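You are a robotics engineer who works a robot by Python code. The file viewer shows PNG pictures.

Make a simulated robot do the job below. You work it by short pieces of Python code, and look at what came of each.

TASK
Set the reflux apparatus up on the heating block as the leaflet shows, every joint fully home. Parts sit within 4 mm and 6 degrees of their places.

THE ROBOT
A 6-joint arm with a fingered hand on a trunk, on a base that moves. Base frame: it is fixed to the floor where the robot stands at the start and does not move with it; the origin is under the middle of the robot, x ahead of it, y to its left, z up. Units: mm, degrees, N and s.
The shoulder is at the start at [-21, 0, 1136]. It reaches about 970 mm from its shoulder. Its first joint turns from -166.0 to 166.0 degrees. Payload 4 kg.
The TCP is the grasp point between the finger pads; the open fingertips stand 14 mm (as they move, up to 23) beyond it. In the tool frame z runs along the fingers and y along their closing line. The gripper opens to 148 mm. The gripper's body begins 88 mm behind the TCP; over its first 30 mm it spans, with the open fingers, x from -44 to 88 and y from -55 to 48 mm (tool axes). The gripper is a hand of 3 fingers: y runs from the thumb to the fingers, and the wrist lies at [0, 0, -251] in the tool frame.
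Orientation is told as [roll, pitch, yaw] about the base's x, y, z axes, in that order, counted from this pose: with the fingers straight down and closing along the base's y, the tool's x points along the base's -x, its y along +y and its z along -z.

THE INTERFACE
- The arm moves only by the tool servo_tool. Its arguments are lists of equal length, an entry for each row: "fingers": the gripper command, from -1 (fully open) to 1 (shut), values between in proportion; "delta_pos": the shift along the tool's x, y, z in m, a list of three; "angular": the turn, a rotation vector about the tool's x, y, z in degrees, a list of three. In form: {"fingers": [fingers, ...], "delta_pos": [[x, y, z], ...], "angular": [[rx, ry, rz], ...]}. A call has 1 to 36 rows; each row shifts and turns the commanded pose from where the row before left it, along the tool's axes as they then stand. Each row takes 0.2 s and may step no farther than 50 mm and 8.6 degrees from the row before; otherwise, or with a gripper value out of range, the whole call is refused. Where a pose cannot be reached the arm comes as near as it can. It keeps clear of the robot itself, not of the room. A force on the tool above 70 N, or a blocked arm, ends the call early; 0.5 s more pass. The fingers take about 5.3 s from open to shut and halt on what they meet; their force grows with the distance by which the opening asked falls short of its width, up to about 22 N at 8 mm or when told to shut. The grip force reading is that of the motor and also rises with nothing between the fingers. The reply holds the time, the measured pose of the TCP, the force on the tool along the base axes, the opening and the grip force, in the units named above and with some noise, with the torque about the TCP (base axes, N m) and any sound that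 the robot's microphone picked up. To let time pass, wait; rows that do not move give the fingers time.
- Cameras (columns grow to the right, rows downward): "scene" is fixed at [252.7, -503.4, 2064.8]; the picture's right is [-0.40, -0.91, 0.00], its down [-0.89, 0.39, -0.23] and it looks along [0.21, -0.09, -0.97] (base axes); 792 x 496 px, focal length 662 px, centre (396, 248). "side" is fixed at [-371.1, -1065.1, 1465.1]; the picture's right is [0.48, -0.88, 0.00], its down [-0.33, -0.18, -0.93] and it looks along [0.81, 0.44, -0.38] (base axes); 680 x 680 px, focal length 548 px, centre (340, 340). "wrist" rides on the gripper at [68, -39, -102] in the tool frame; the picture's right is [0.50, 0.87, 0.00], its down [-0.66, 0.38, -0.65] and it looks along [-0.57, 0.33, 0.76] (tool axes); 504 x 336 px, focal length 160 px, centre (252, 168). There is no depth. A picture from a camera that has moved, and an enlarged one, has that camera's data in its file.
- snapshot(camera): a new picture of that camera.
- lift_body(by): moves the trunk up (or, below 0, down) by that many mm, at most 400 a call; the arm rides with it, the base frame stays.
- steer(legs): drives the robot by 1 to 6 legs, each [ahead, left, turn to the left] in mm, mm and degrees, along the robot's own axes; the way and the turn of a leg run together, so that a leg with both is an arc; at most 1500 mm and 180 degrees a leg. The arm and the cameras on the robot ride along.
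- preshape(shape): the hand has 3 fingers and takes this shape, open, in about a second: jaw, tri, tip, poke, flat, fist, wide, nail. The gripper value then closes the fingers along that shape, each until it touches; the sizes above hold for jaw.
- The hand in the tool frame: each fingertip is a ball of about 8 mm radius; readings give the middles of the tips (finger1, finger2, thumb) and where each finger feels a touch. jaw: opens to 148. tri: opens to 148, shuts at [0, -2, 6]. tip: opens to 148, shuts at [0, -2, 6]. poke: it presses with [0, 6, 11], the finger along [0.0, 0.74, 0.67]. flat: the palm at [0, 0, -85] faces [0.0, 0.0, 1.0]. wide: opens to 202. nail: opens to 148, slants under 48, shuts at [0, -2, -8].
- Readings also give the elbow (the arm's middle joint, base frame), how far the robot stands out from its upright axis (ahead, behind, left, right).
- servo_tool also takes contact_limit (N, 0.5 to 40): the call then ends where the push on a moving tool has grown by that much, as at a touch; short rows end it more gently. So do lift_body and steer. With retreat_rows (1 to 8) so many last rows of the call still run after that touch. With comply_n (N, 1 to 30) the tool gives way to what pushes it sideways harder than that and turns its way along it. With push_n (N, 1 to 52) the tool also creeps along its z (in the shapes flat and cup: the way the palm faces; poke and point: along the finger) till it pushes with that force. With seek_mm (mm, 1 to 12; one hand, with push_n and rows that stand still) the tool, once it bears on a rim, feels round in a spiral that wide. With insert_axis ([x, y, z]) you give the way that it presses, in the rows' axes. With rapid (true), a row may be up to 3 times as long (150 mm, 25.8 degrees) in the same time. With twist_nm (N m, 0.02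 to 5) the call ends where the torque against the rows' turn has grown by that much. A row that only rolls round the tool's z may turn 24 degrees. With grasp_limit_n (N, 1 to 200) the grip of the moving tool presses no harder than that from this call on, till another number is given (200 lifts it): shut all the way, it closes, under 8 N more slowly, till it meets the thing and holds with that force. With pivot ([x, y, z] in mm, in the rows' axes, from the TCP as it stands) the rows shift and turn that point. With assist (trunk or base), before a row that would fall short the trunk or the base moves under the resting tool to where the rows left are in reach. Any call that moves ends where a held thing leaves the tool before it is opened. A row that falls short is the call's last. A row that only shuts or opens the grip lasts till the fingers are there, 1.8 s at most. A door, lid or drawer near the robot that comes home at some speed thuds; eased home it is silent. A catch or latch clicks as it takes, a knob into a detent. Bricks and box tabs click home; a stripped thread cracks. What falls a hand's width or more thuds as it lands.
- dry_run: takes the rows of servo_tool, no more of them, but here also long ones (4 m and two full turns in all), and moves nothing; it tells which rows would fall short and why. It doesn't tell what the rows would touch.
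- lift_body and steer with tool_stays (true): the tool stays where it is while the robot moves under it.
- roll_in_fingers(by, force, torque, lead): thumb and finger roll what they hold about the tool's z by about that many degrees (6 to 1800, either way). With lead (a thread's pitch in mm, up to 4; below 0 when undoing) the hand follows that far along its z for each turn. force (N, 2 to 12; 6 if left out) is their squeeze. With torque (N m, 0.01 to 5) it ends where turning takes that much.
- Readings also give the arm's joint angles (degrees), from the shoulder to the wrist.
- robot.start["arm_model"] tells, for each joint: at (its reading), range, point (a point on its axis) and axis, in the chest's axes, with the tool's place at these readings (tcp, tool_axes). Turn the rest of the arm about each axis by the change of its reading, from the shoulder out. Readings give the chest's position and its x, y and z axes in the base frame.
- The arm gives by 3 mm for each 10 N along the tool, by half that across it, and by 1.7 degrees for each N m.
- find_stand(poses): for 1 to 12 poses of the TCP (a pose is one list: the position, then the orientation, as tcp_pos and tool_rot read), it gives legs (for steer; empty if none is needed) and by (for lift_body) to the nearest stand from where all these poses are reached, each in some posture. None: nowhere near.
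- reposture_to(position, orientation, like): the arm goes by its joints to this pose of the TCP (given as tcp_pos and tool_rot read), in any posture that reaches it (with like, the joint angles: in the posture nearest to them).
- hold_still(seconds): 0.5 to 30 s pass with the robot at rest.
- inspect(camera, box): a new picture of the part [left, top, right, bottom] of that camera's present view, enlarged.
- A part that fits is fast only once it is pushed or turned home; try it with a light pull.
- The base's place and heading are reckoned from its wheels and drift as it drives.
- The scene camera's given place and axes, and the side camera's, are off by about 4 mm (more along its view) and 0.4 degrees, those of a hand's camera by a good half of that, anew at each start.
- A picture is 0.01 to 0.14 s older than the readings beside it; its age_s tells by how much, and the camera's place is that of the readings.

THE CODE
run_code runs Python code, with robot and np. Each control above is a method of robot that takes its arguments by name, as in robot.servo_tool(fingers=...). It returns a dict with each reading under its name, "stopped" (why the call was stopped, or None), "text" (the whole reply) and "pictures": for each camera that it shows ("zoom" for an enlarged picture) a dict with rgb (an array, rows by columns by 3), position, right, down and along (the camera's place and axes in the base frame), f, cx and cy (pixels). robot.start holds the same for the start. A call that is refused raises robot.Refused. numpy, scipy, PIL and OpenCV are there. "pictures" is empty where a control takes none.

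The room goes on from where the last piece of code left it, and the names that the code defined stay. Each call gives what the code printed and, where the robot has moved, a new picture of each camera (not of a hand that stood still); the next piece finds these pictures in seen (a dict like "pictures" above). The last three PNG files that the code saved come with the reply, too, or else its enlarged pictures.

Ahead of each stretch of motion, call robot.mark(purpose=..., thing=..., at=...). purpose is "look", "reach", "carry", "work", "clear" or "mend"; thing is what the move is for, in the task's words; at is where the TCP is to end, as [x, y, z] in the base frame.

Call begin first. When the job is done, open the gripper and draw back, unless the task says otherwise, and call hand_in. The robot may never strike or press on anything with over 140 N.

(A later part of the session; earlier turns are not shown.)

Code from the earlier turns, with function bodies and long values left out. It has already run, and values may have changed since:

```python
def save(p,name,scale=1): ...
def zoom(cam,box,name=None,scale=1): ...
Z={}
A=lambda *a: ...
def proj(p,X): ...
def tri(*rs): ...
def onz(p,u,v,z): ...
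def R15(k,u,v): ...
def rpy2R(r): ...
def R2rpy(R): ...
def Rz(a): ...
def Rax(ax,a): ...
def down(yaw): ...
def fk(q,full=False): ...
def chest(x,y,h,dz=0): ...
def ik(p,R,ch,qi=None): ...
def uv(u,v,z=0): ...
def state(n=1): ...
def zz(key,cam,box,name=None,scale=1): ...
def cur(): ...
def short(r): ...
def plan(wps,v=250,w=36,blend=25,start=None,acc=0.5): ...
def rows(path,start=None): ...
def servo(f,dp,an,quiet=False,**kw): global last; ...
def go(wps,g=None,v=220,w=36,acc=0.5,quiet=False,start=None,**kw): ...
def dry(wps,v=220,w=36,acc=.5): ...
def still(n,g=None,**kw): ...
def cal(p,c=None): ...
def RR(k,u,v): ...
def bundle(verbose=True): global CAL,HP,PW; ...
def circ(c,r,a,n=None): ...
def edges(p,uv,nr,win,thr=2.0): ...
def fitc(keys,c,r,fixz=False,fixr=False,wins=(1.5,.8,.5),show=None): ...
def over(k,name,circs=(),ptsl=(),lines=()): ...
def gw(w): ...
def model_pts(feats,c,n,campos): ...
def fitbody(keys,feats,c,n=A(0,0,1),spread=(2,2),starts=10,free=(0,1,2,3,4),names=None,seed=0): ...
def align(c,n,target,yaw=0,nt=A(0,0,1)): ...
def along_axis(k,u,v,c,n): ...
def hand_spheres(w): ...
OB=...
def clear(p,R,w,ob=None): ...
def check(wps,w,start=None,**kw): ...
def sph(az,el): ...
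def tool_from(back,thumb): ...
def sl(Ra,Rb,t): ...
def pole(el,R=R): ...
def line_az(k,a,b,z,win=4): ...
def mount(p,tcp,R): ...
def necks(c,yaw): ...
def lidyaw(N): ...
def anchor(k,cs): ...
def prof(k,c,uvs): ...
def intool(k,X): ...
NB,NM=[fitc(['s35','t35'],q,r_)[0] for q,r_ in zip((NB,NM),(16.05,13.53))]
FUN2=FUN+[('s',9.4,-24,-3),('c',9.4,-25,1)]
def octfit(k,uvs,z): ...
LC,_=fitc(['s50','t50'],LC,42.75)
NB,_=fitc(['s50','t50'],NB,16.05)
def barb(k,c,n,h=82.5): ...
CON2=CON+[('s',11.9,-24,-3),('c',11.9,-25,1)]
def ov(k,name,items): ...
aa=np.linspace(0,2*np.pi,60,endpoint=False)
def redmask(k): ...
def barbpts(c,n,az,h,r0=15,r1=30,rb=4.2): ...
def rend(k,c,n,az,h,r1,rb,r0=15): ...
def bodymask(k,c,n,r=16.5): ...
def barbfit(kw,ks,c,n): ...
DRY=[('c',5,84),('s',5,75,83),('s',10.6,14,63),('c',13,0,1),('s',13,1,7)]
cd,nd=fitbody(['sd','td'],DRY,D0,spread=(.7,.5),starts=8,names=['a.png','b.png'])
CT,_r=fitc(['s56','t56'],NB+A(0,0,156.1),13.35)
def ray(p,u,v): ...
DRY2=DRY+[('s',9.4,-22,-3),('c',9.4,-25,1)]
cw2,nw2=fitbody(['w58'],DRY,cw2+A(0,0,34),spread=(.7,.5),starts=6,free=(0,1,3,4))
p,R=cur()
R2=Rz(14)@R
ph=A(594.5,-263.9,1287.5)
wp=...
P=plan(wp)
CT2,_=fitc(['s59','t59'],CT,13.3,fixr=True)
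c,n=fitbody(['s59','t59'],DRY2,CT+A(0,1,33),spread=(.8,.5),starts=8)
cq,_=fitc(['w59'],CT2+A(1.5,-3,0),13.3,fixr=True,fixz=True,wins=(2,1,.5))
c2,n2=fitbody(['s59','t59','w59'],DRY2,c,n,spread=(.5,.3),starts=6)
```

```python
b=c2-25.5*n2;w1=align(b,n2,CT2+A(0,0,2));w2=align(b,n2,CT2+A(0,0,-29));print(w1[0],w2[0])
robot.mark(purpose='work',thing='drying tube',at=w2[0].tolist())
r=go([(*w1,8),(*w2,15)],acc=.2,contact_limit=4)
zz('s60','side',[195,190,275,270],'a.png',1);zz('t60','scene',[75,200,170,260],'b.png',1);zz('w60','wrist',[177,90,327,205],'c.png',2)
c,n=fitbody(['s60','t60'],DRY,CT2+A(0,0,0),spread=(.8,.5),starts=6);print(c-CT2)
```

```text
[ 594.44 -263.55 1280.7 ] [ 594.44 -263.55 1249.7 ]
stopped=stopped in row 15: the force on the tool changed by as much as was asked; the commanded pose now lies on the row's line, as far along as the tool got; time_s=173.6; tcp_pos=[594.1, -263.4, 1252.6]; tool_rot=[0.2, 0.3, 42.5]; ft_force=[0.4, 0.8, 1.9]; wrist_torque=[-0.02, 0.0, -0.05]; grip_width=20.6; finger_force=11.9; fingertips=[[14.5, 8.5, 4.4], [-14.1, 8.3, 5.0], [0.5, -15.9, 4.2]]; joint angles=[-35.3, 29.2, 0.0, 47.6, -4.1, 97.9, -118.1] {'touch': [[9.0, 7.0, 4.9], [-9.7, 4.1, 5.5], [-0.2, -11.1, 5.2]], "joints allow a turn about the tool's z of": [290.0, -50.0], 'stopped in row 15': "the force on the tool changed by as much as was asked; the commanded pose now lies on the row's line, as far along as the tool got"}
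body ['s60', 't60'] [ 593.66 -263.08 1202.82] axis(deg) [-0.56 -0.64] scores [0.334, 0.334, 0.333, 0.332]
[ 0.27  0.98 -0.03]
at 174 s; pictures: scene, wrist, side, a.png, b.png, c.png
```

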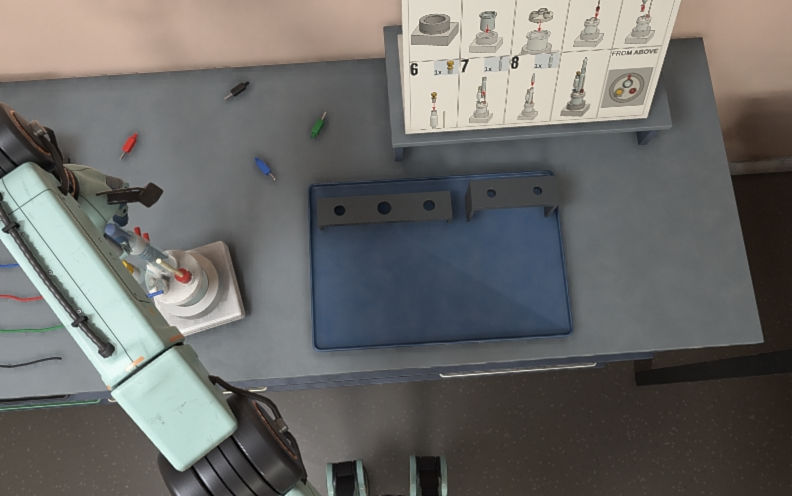

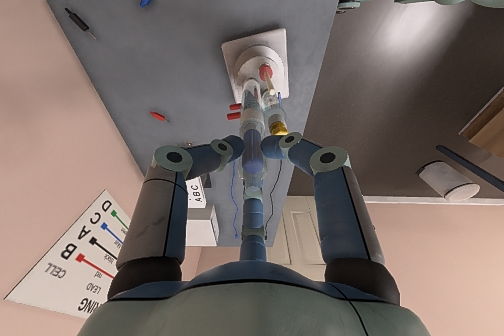

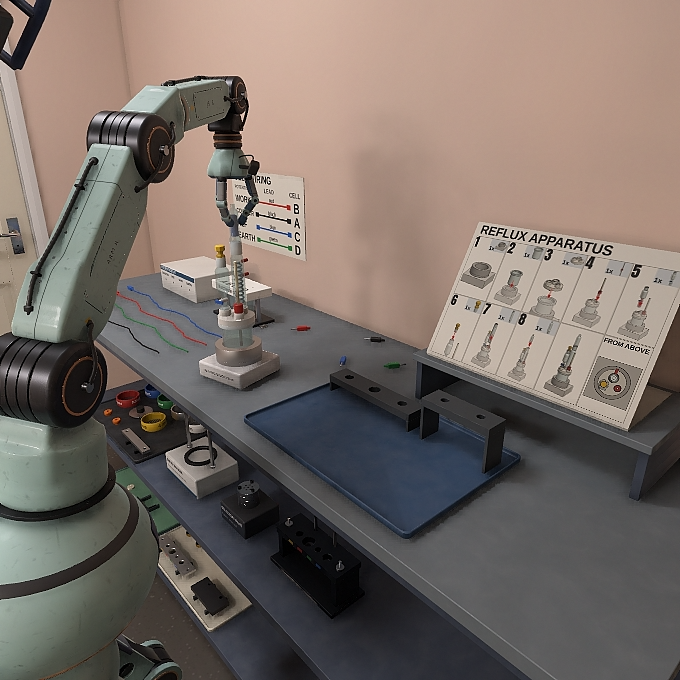

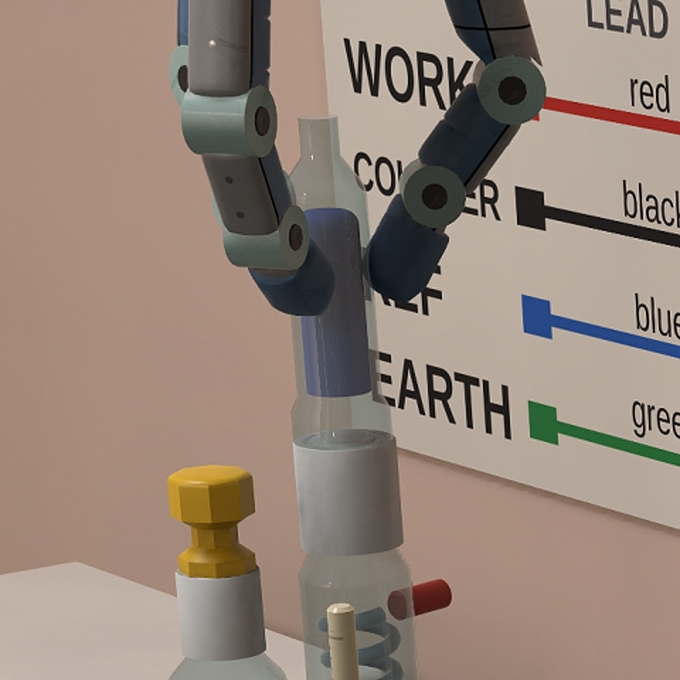

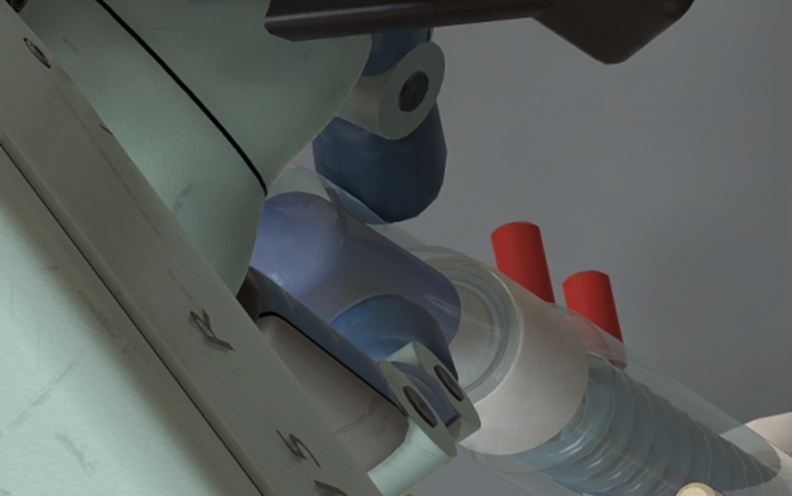

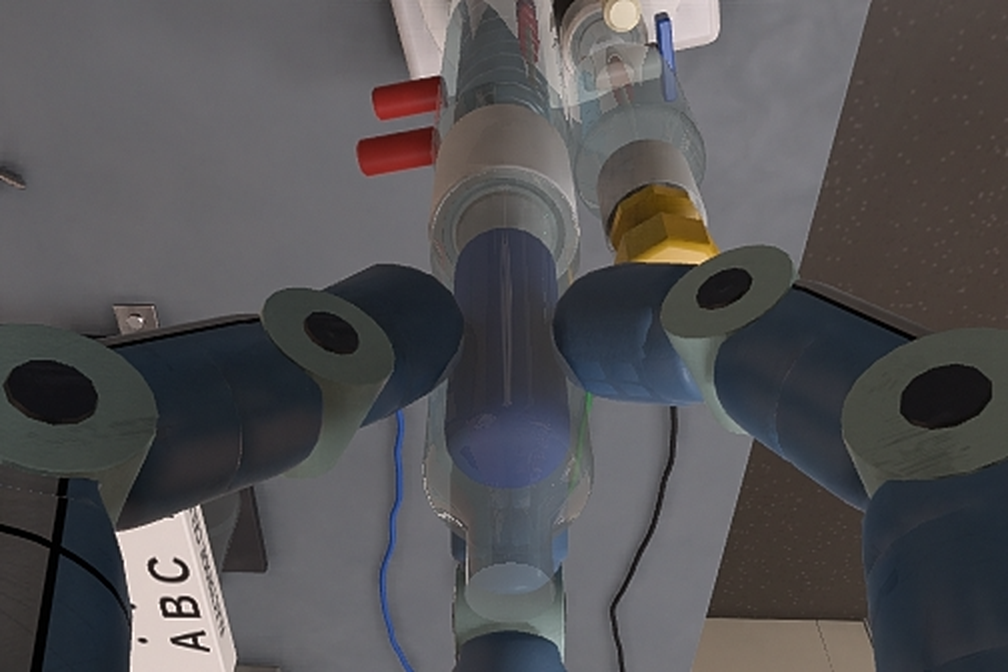

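```python
OB['dry']=((593.4,-263.8),10.6,1275);OB['drytop']=((593.4,-263.8),5,1287.5)
p,R=cur()
wr=[(p+A(0,0,42),R,70),(p+A(-50,-12,60),R,120),(A(500,-330,1312),R,180),(A(480,-450,1295),R,200)]
P=plan(wr);N=len(P);wf=lambda i:min(148,44+(i+1)*(104/(N-1)))
check(wr,wf);print(gw(148),gw(44))
```

```text
13 rows; q end [ -14.09    5.64    0.     75.05   -1.78   92.9  -138.77] max step [4.96 5.43 0.   7.96 0.54 3.18 4.84]
{'vessel': (208, 'finger', 0), 'ring': (278, 'finger', 0), 'base': (318, 'finger', 0), 'tray': (354, 'finger', 0), 'therm': (73, 'finger', 0), 'rack1': (366, 'finger', 12), 'rack1b': (376, 'finger', 12), 'necks': (193, 'finger', 0), 'cap': (171, 'finger', 0), 'fun': (102, 'finger', 0), 'funtop': (48, 'finger', 0), 'cond': (68, 'finger', 0), 'condtop': (42, 'finger', 0), 'dry': (15, 'finger', 0), 'drytop': (20, 'finger', 0)}
-1.0 0.4054054054054054
at 174 s; pictures: none, as the robot has not moved
```

```python
robot.mark(purpose='clear',thing='drying tube',at=[480,-450,1295])
r=still(2,gw(44))
r=go(wr,g=lambda i,n,q:gw(wf(i)))
zz('s61','side',[135,195,335,395],'a.png',2);zz('t61','scene',[65,205,265,340],'b.png',2);zz('lf','side',[430,200,670,440],'c.png',2)
```

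```text
stopped=None; time_s=174.9; tcp_pos=[594.3, -263.3, 1252.3]; tool_rot=[0.2, 0.3, 42.5]; ft_force=[0.3, 0.6, -0.9]; wrist_torque=[-0.02, -0.01, 0.02]; grip_width=43.4; finger_force=0.0; fingertips=[[25.0, 15.0, 5.8], [-26.5, 14.9, 5.9], [0.0, -30.4, 6.1]]; joint angles=[-35.3, 29.1, 0.0, 47.6, -4.1, 97.8, -118.1] {'mean force': [-0.12, 0.01, 0.69], "joints allow a turn about the tool's z of": [290.0, -50.0]}
stopped=None; time_s=177.8; tcp_pos=[480.3, -450.8, 1297.1]; tool_rot=[0.2, 0.3, 42.5]; ft_force=[-0.3, 0.6, -0.8]; wrist_torque=[0.01, 0.0, 0.0]; grip_width=146.3; finger_force=0.0; fingertips=[[71.5, 40.8, 5.6], [-71.1, 42.1, 5.7], [-0.2, -81.2, 6.5]]; joint angles=[-14.0, 5.6, 0.0, 75.0, -1.8, 93.0, -138.9] {"joints allow a turn about the tool's z of": [310.0, -30.0]}
at 178 s; pictures: scene, wrist, side, a.png, b.png, c.png
```

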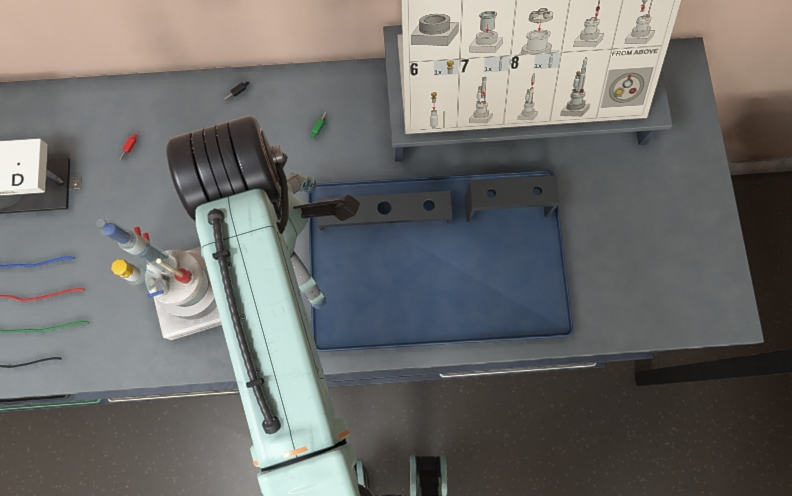

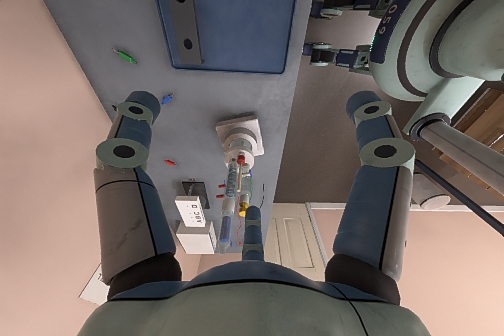

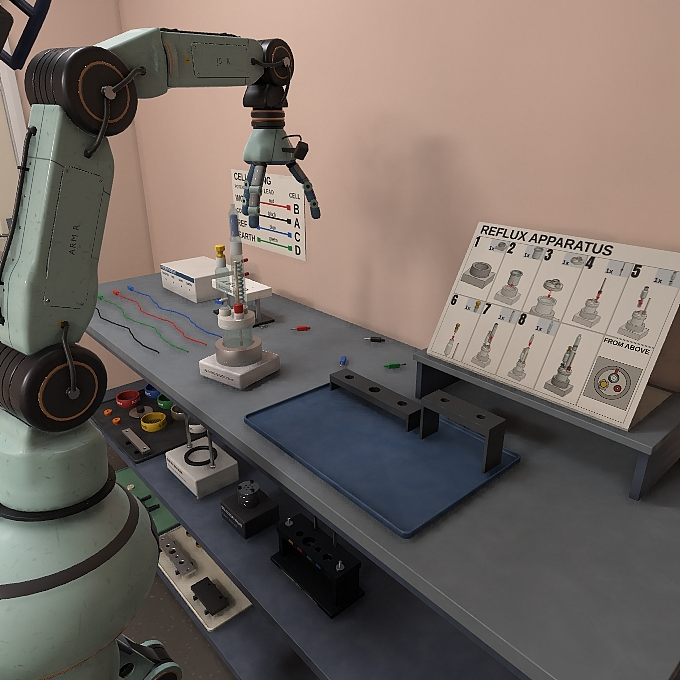

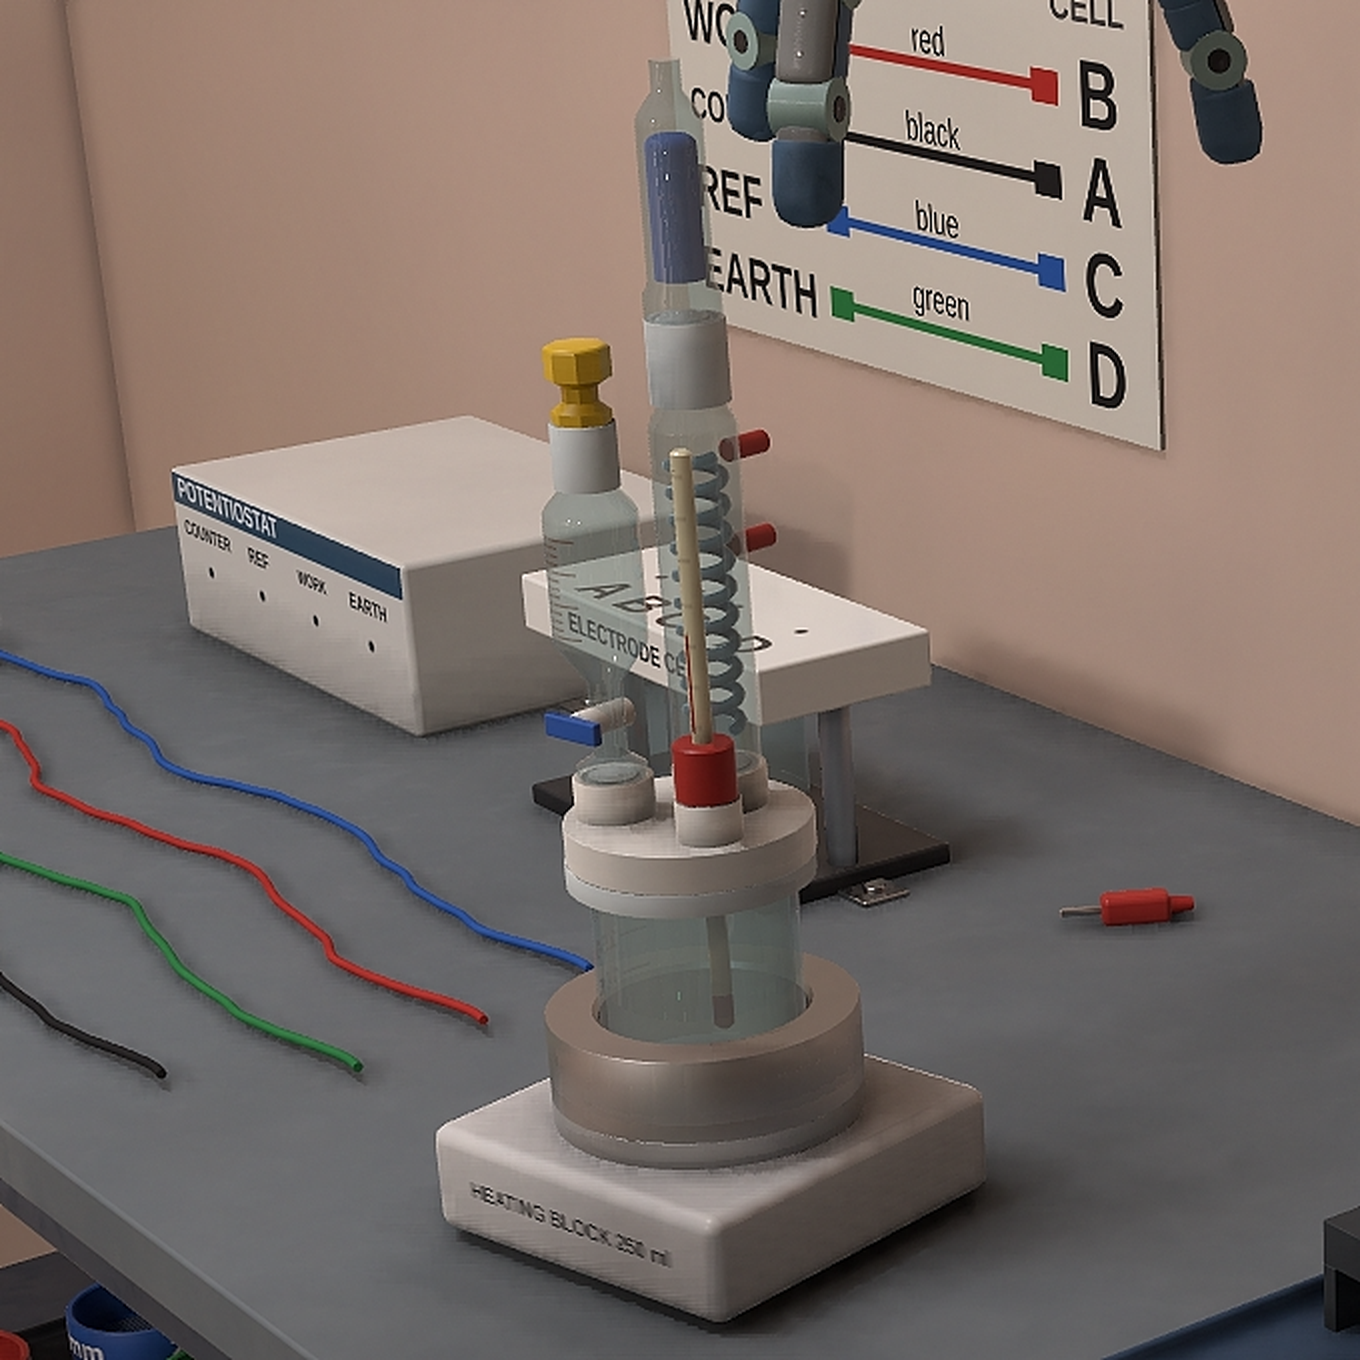

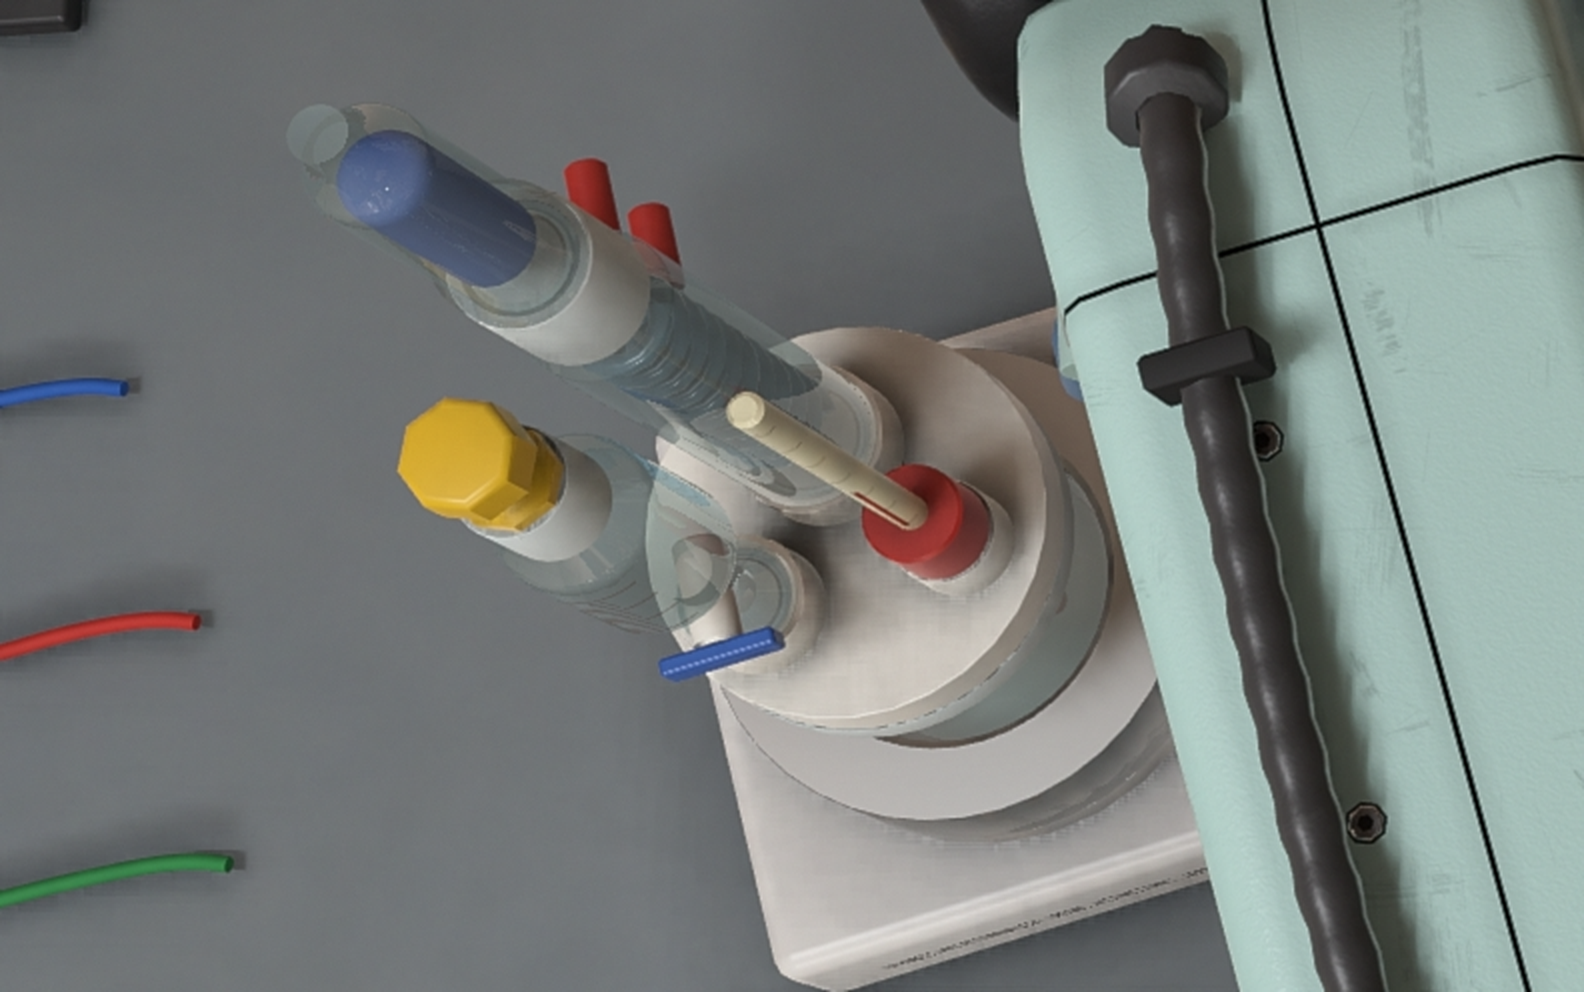

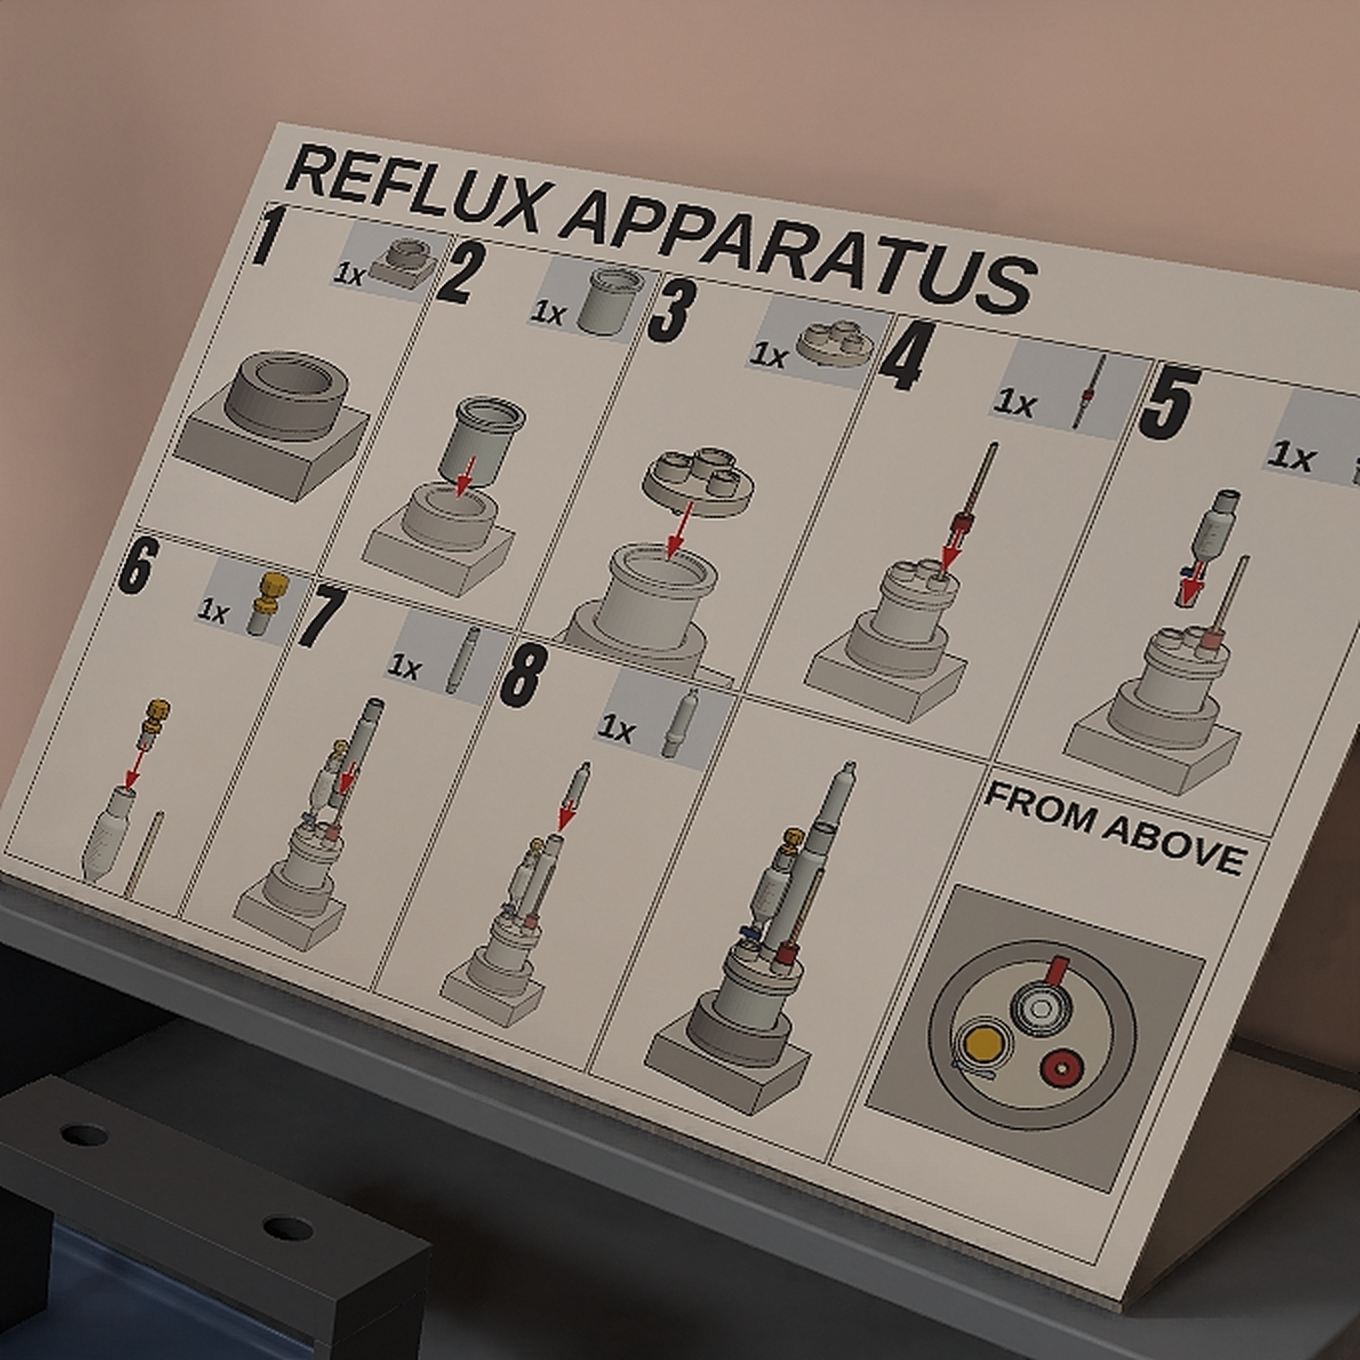

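```python
zz('s62','side',[165,198,305,338]);zz('t62','scene',[85,210,243,309],'b.png',2)
K=['s62','t62']
c,n=fitbody(K,DRY,CT2,spread=(.6,.4),starts=4);print(' dry',c-CT2)
c,n=fitbody(K,CON2,NB,spread=(.6,.4),starts=4);print(' cond',c-NB)
c,n=fitbody(K,FUN2,NM,spread=(.6,.4),starts=4);print(' fun',c-NM)
c,_=fitc(K,LC,42.75);print(' lid',c-LC)
print('barbs',line_az('t61',(607,170),(617,220),1154,3),line_az('t61',(669,215),(678,256),1121,3))
print('tap',line_az('t61',(668,657),(765,628),1070,3),'block',line_az('t61',(715,700),(768,930),920,4))
zz('s63','side',[205,295,275,365],'a.png',2);zz('w63','wrist',[150,110,350,260],'c.png',2)
```

```text
body ['s62', 't62'] [ 593.35 -264.17 1202.73] axis(deg) [-0.01  0.14] scores [0.394, 0.393, 0.393, 0.393]
 dry [-0.05 -0.11 -0.12]
body ['s62', 't62'] [ 593.22 -264.13 1046.87] axis(deg) [0.13 0.05] scores [0.353, 0.352, 0.352, 0.339]
 cond [-0.81  0.68 -0.38]
body ['s62', 't62'] [ 565.23 -241.44 1046.98] axis(deg) [0.46 0.72] scores [0.344, 0.339, 0.325, 0.319]
 fun [-1.83 -1.22 -0.31]
circle ['s62', 't62'] [ 577.5  -262.46 1033.08   42.78] med res 0.12 n 211
 lid [-0.63  0.55  0.  ]
barbs -7.0552597 -7.1286354
tap -6.530899 block -6.403618
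at 178 s; pictures: b.png, a.png, c.png
```

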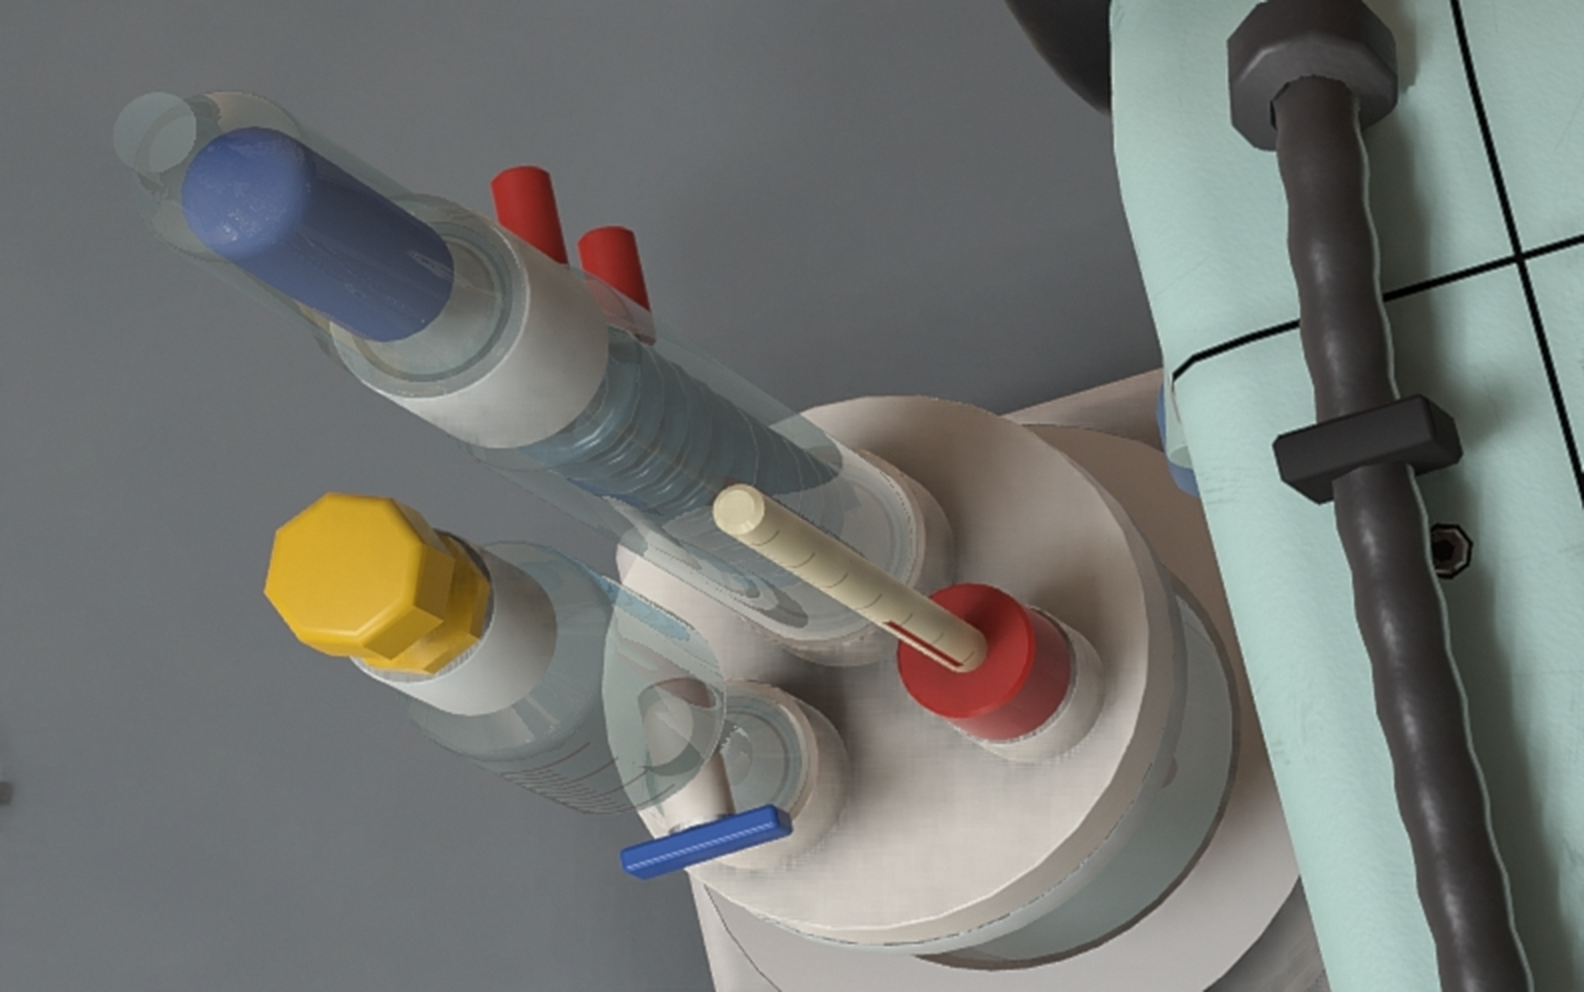

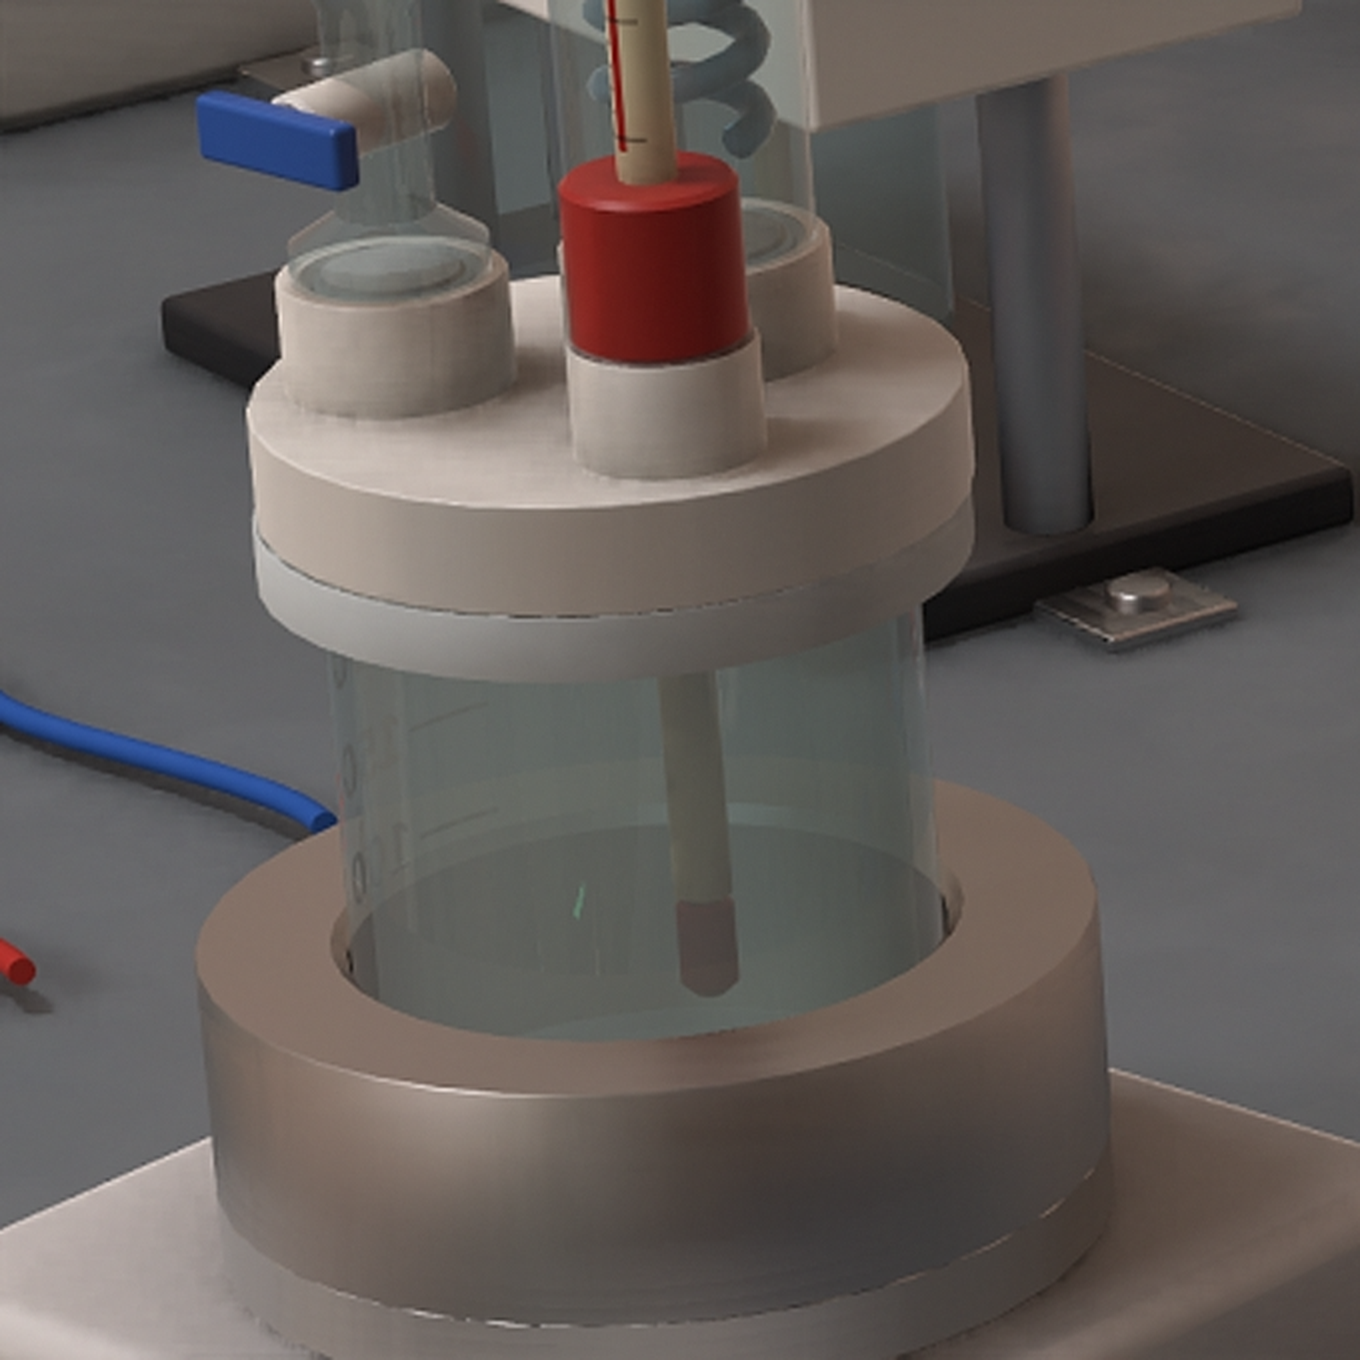

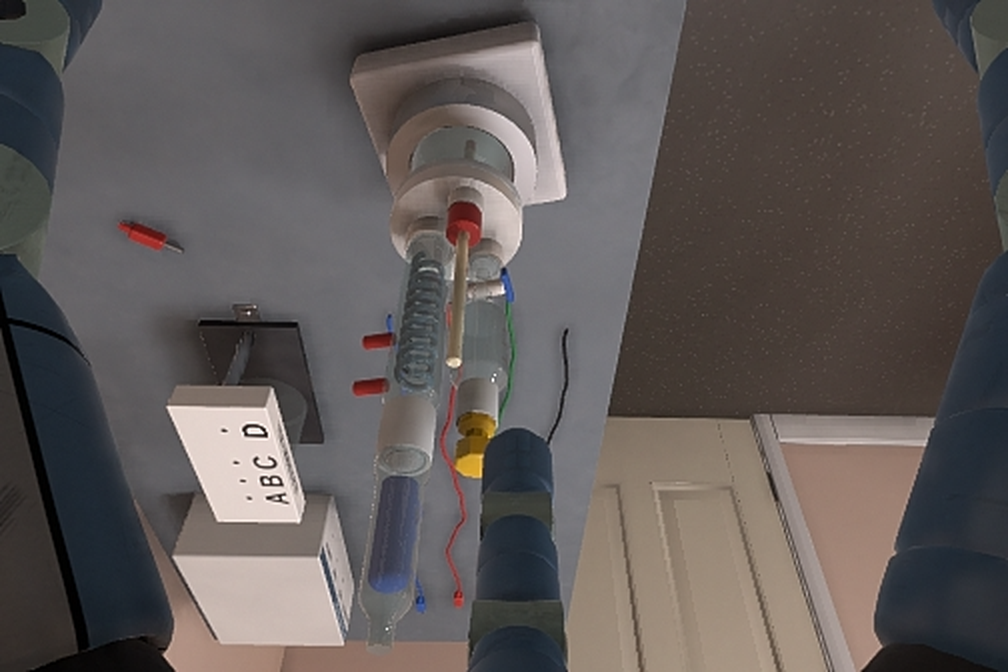

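Request:
hand_in()

```text
Handed in.
```

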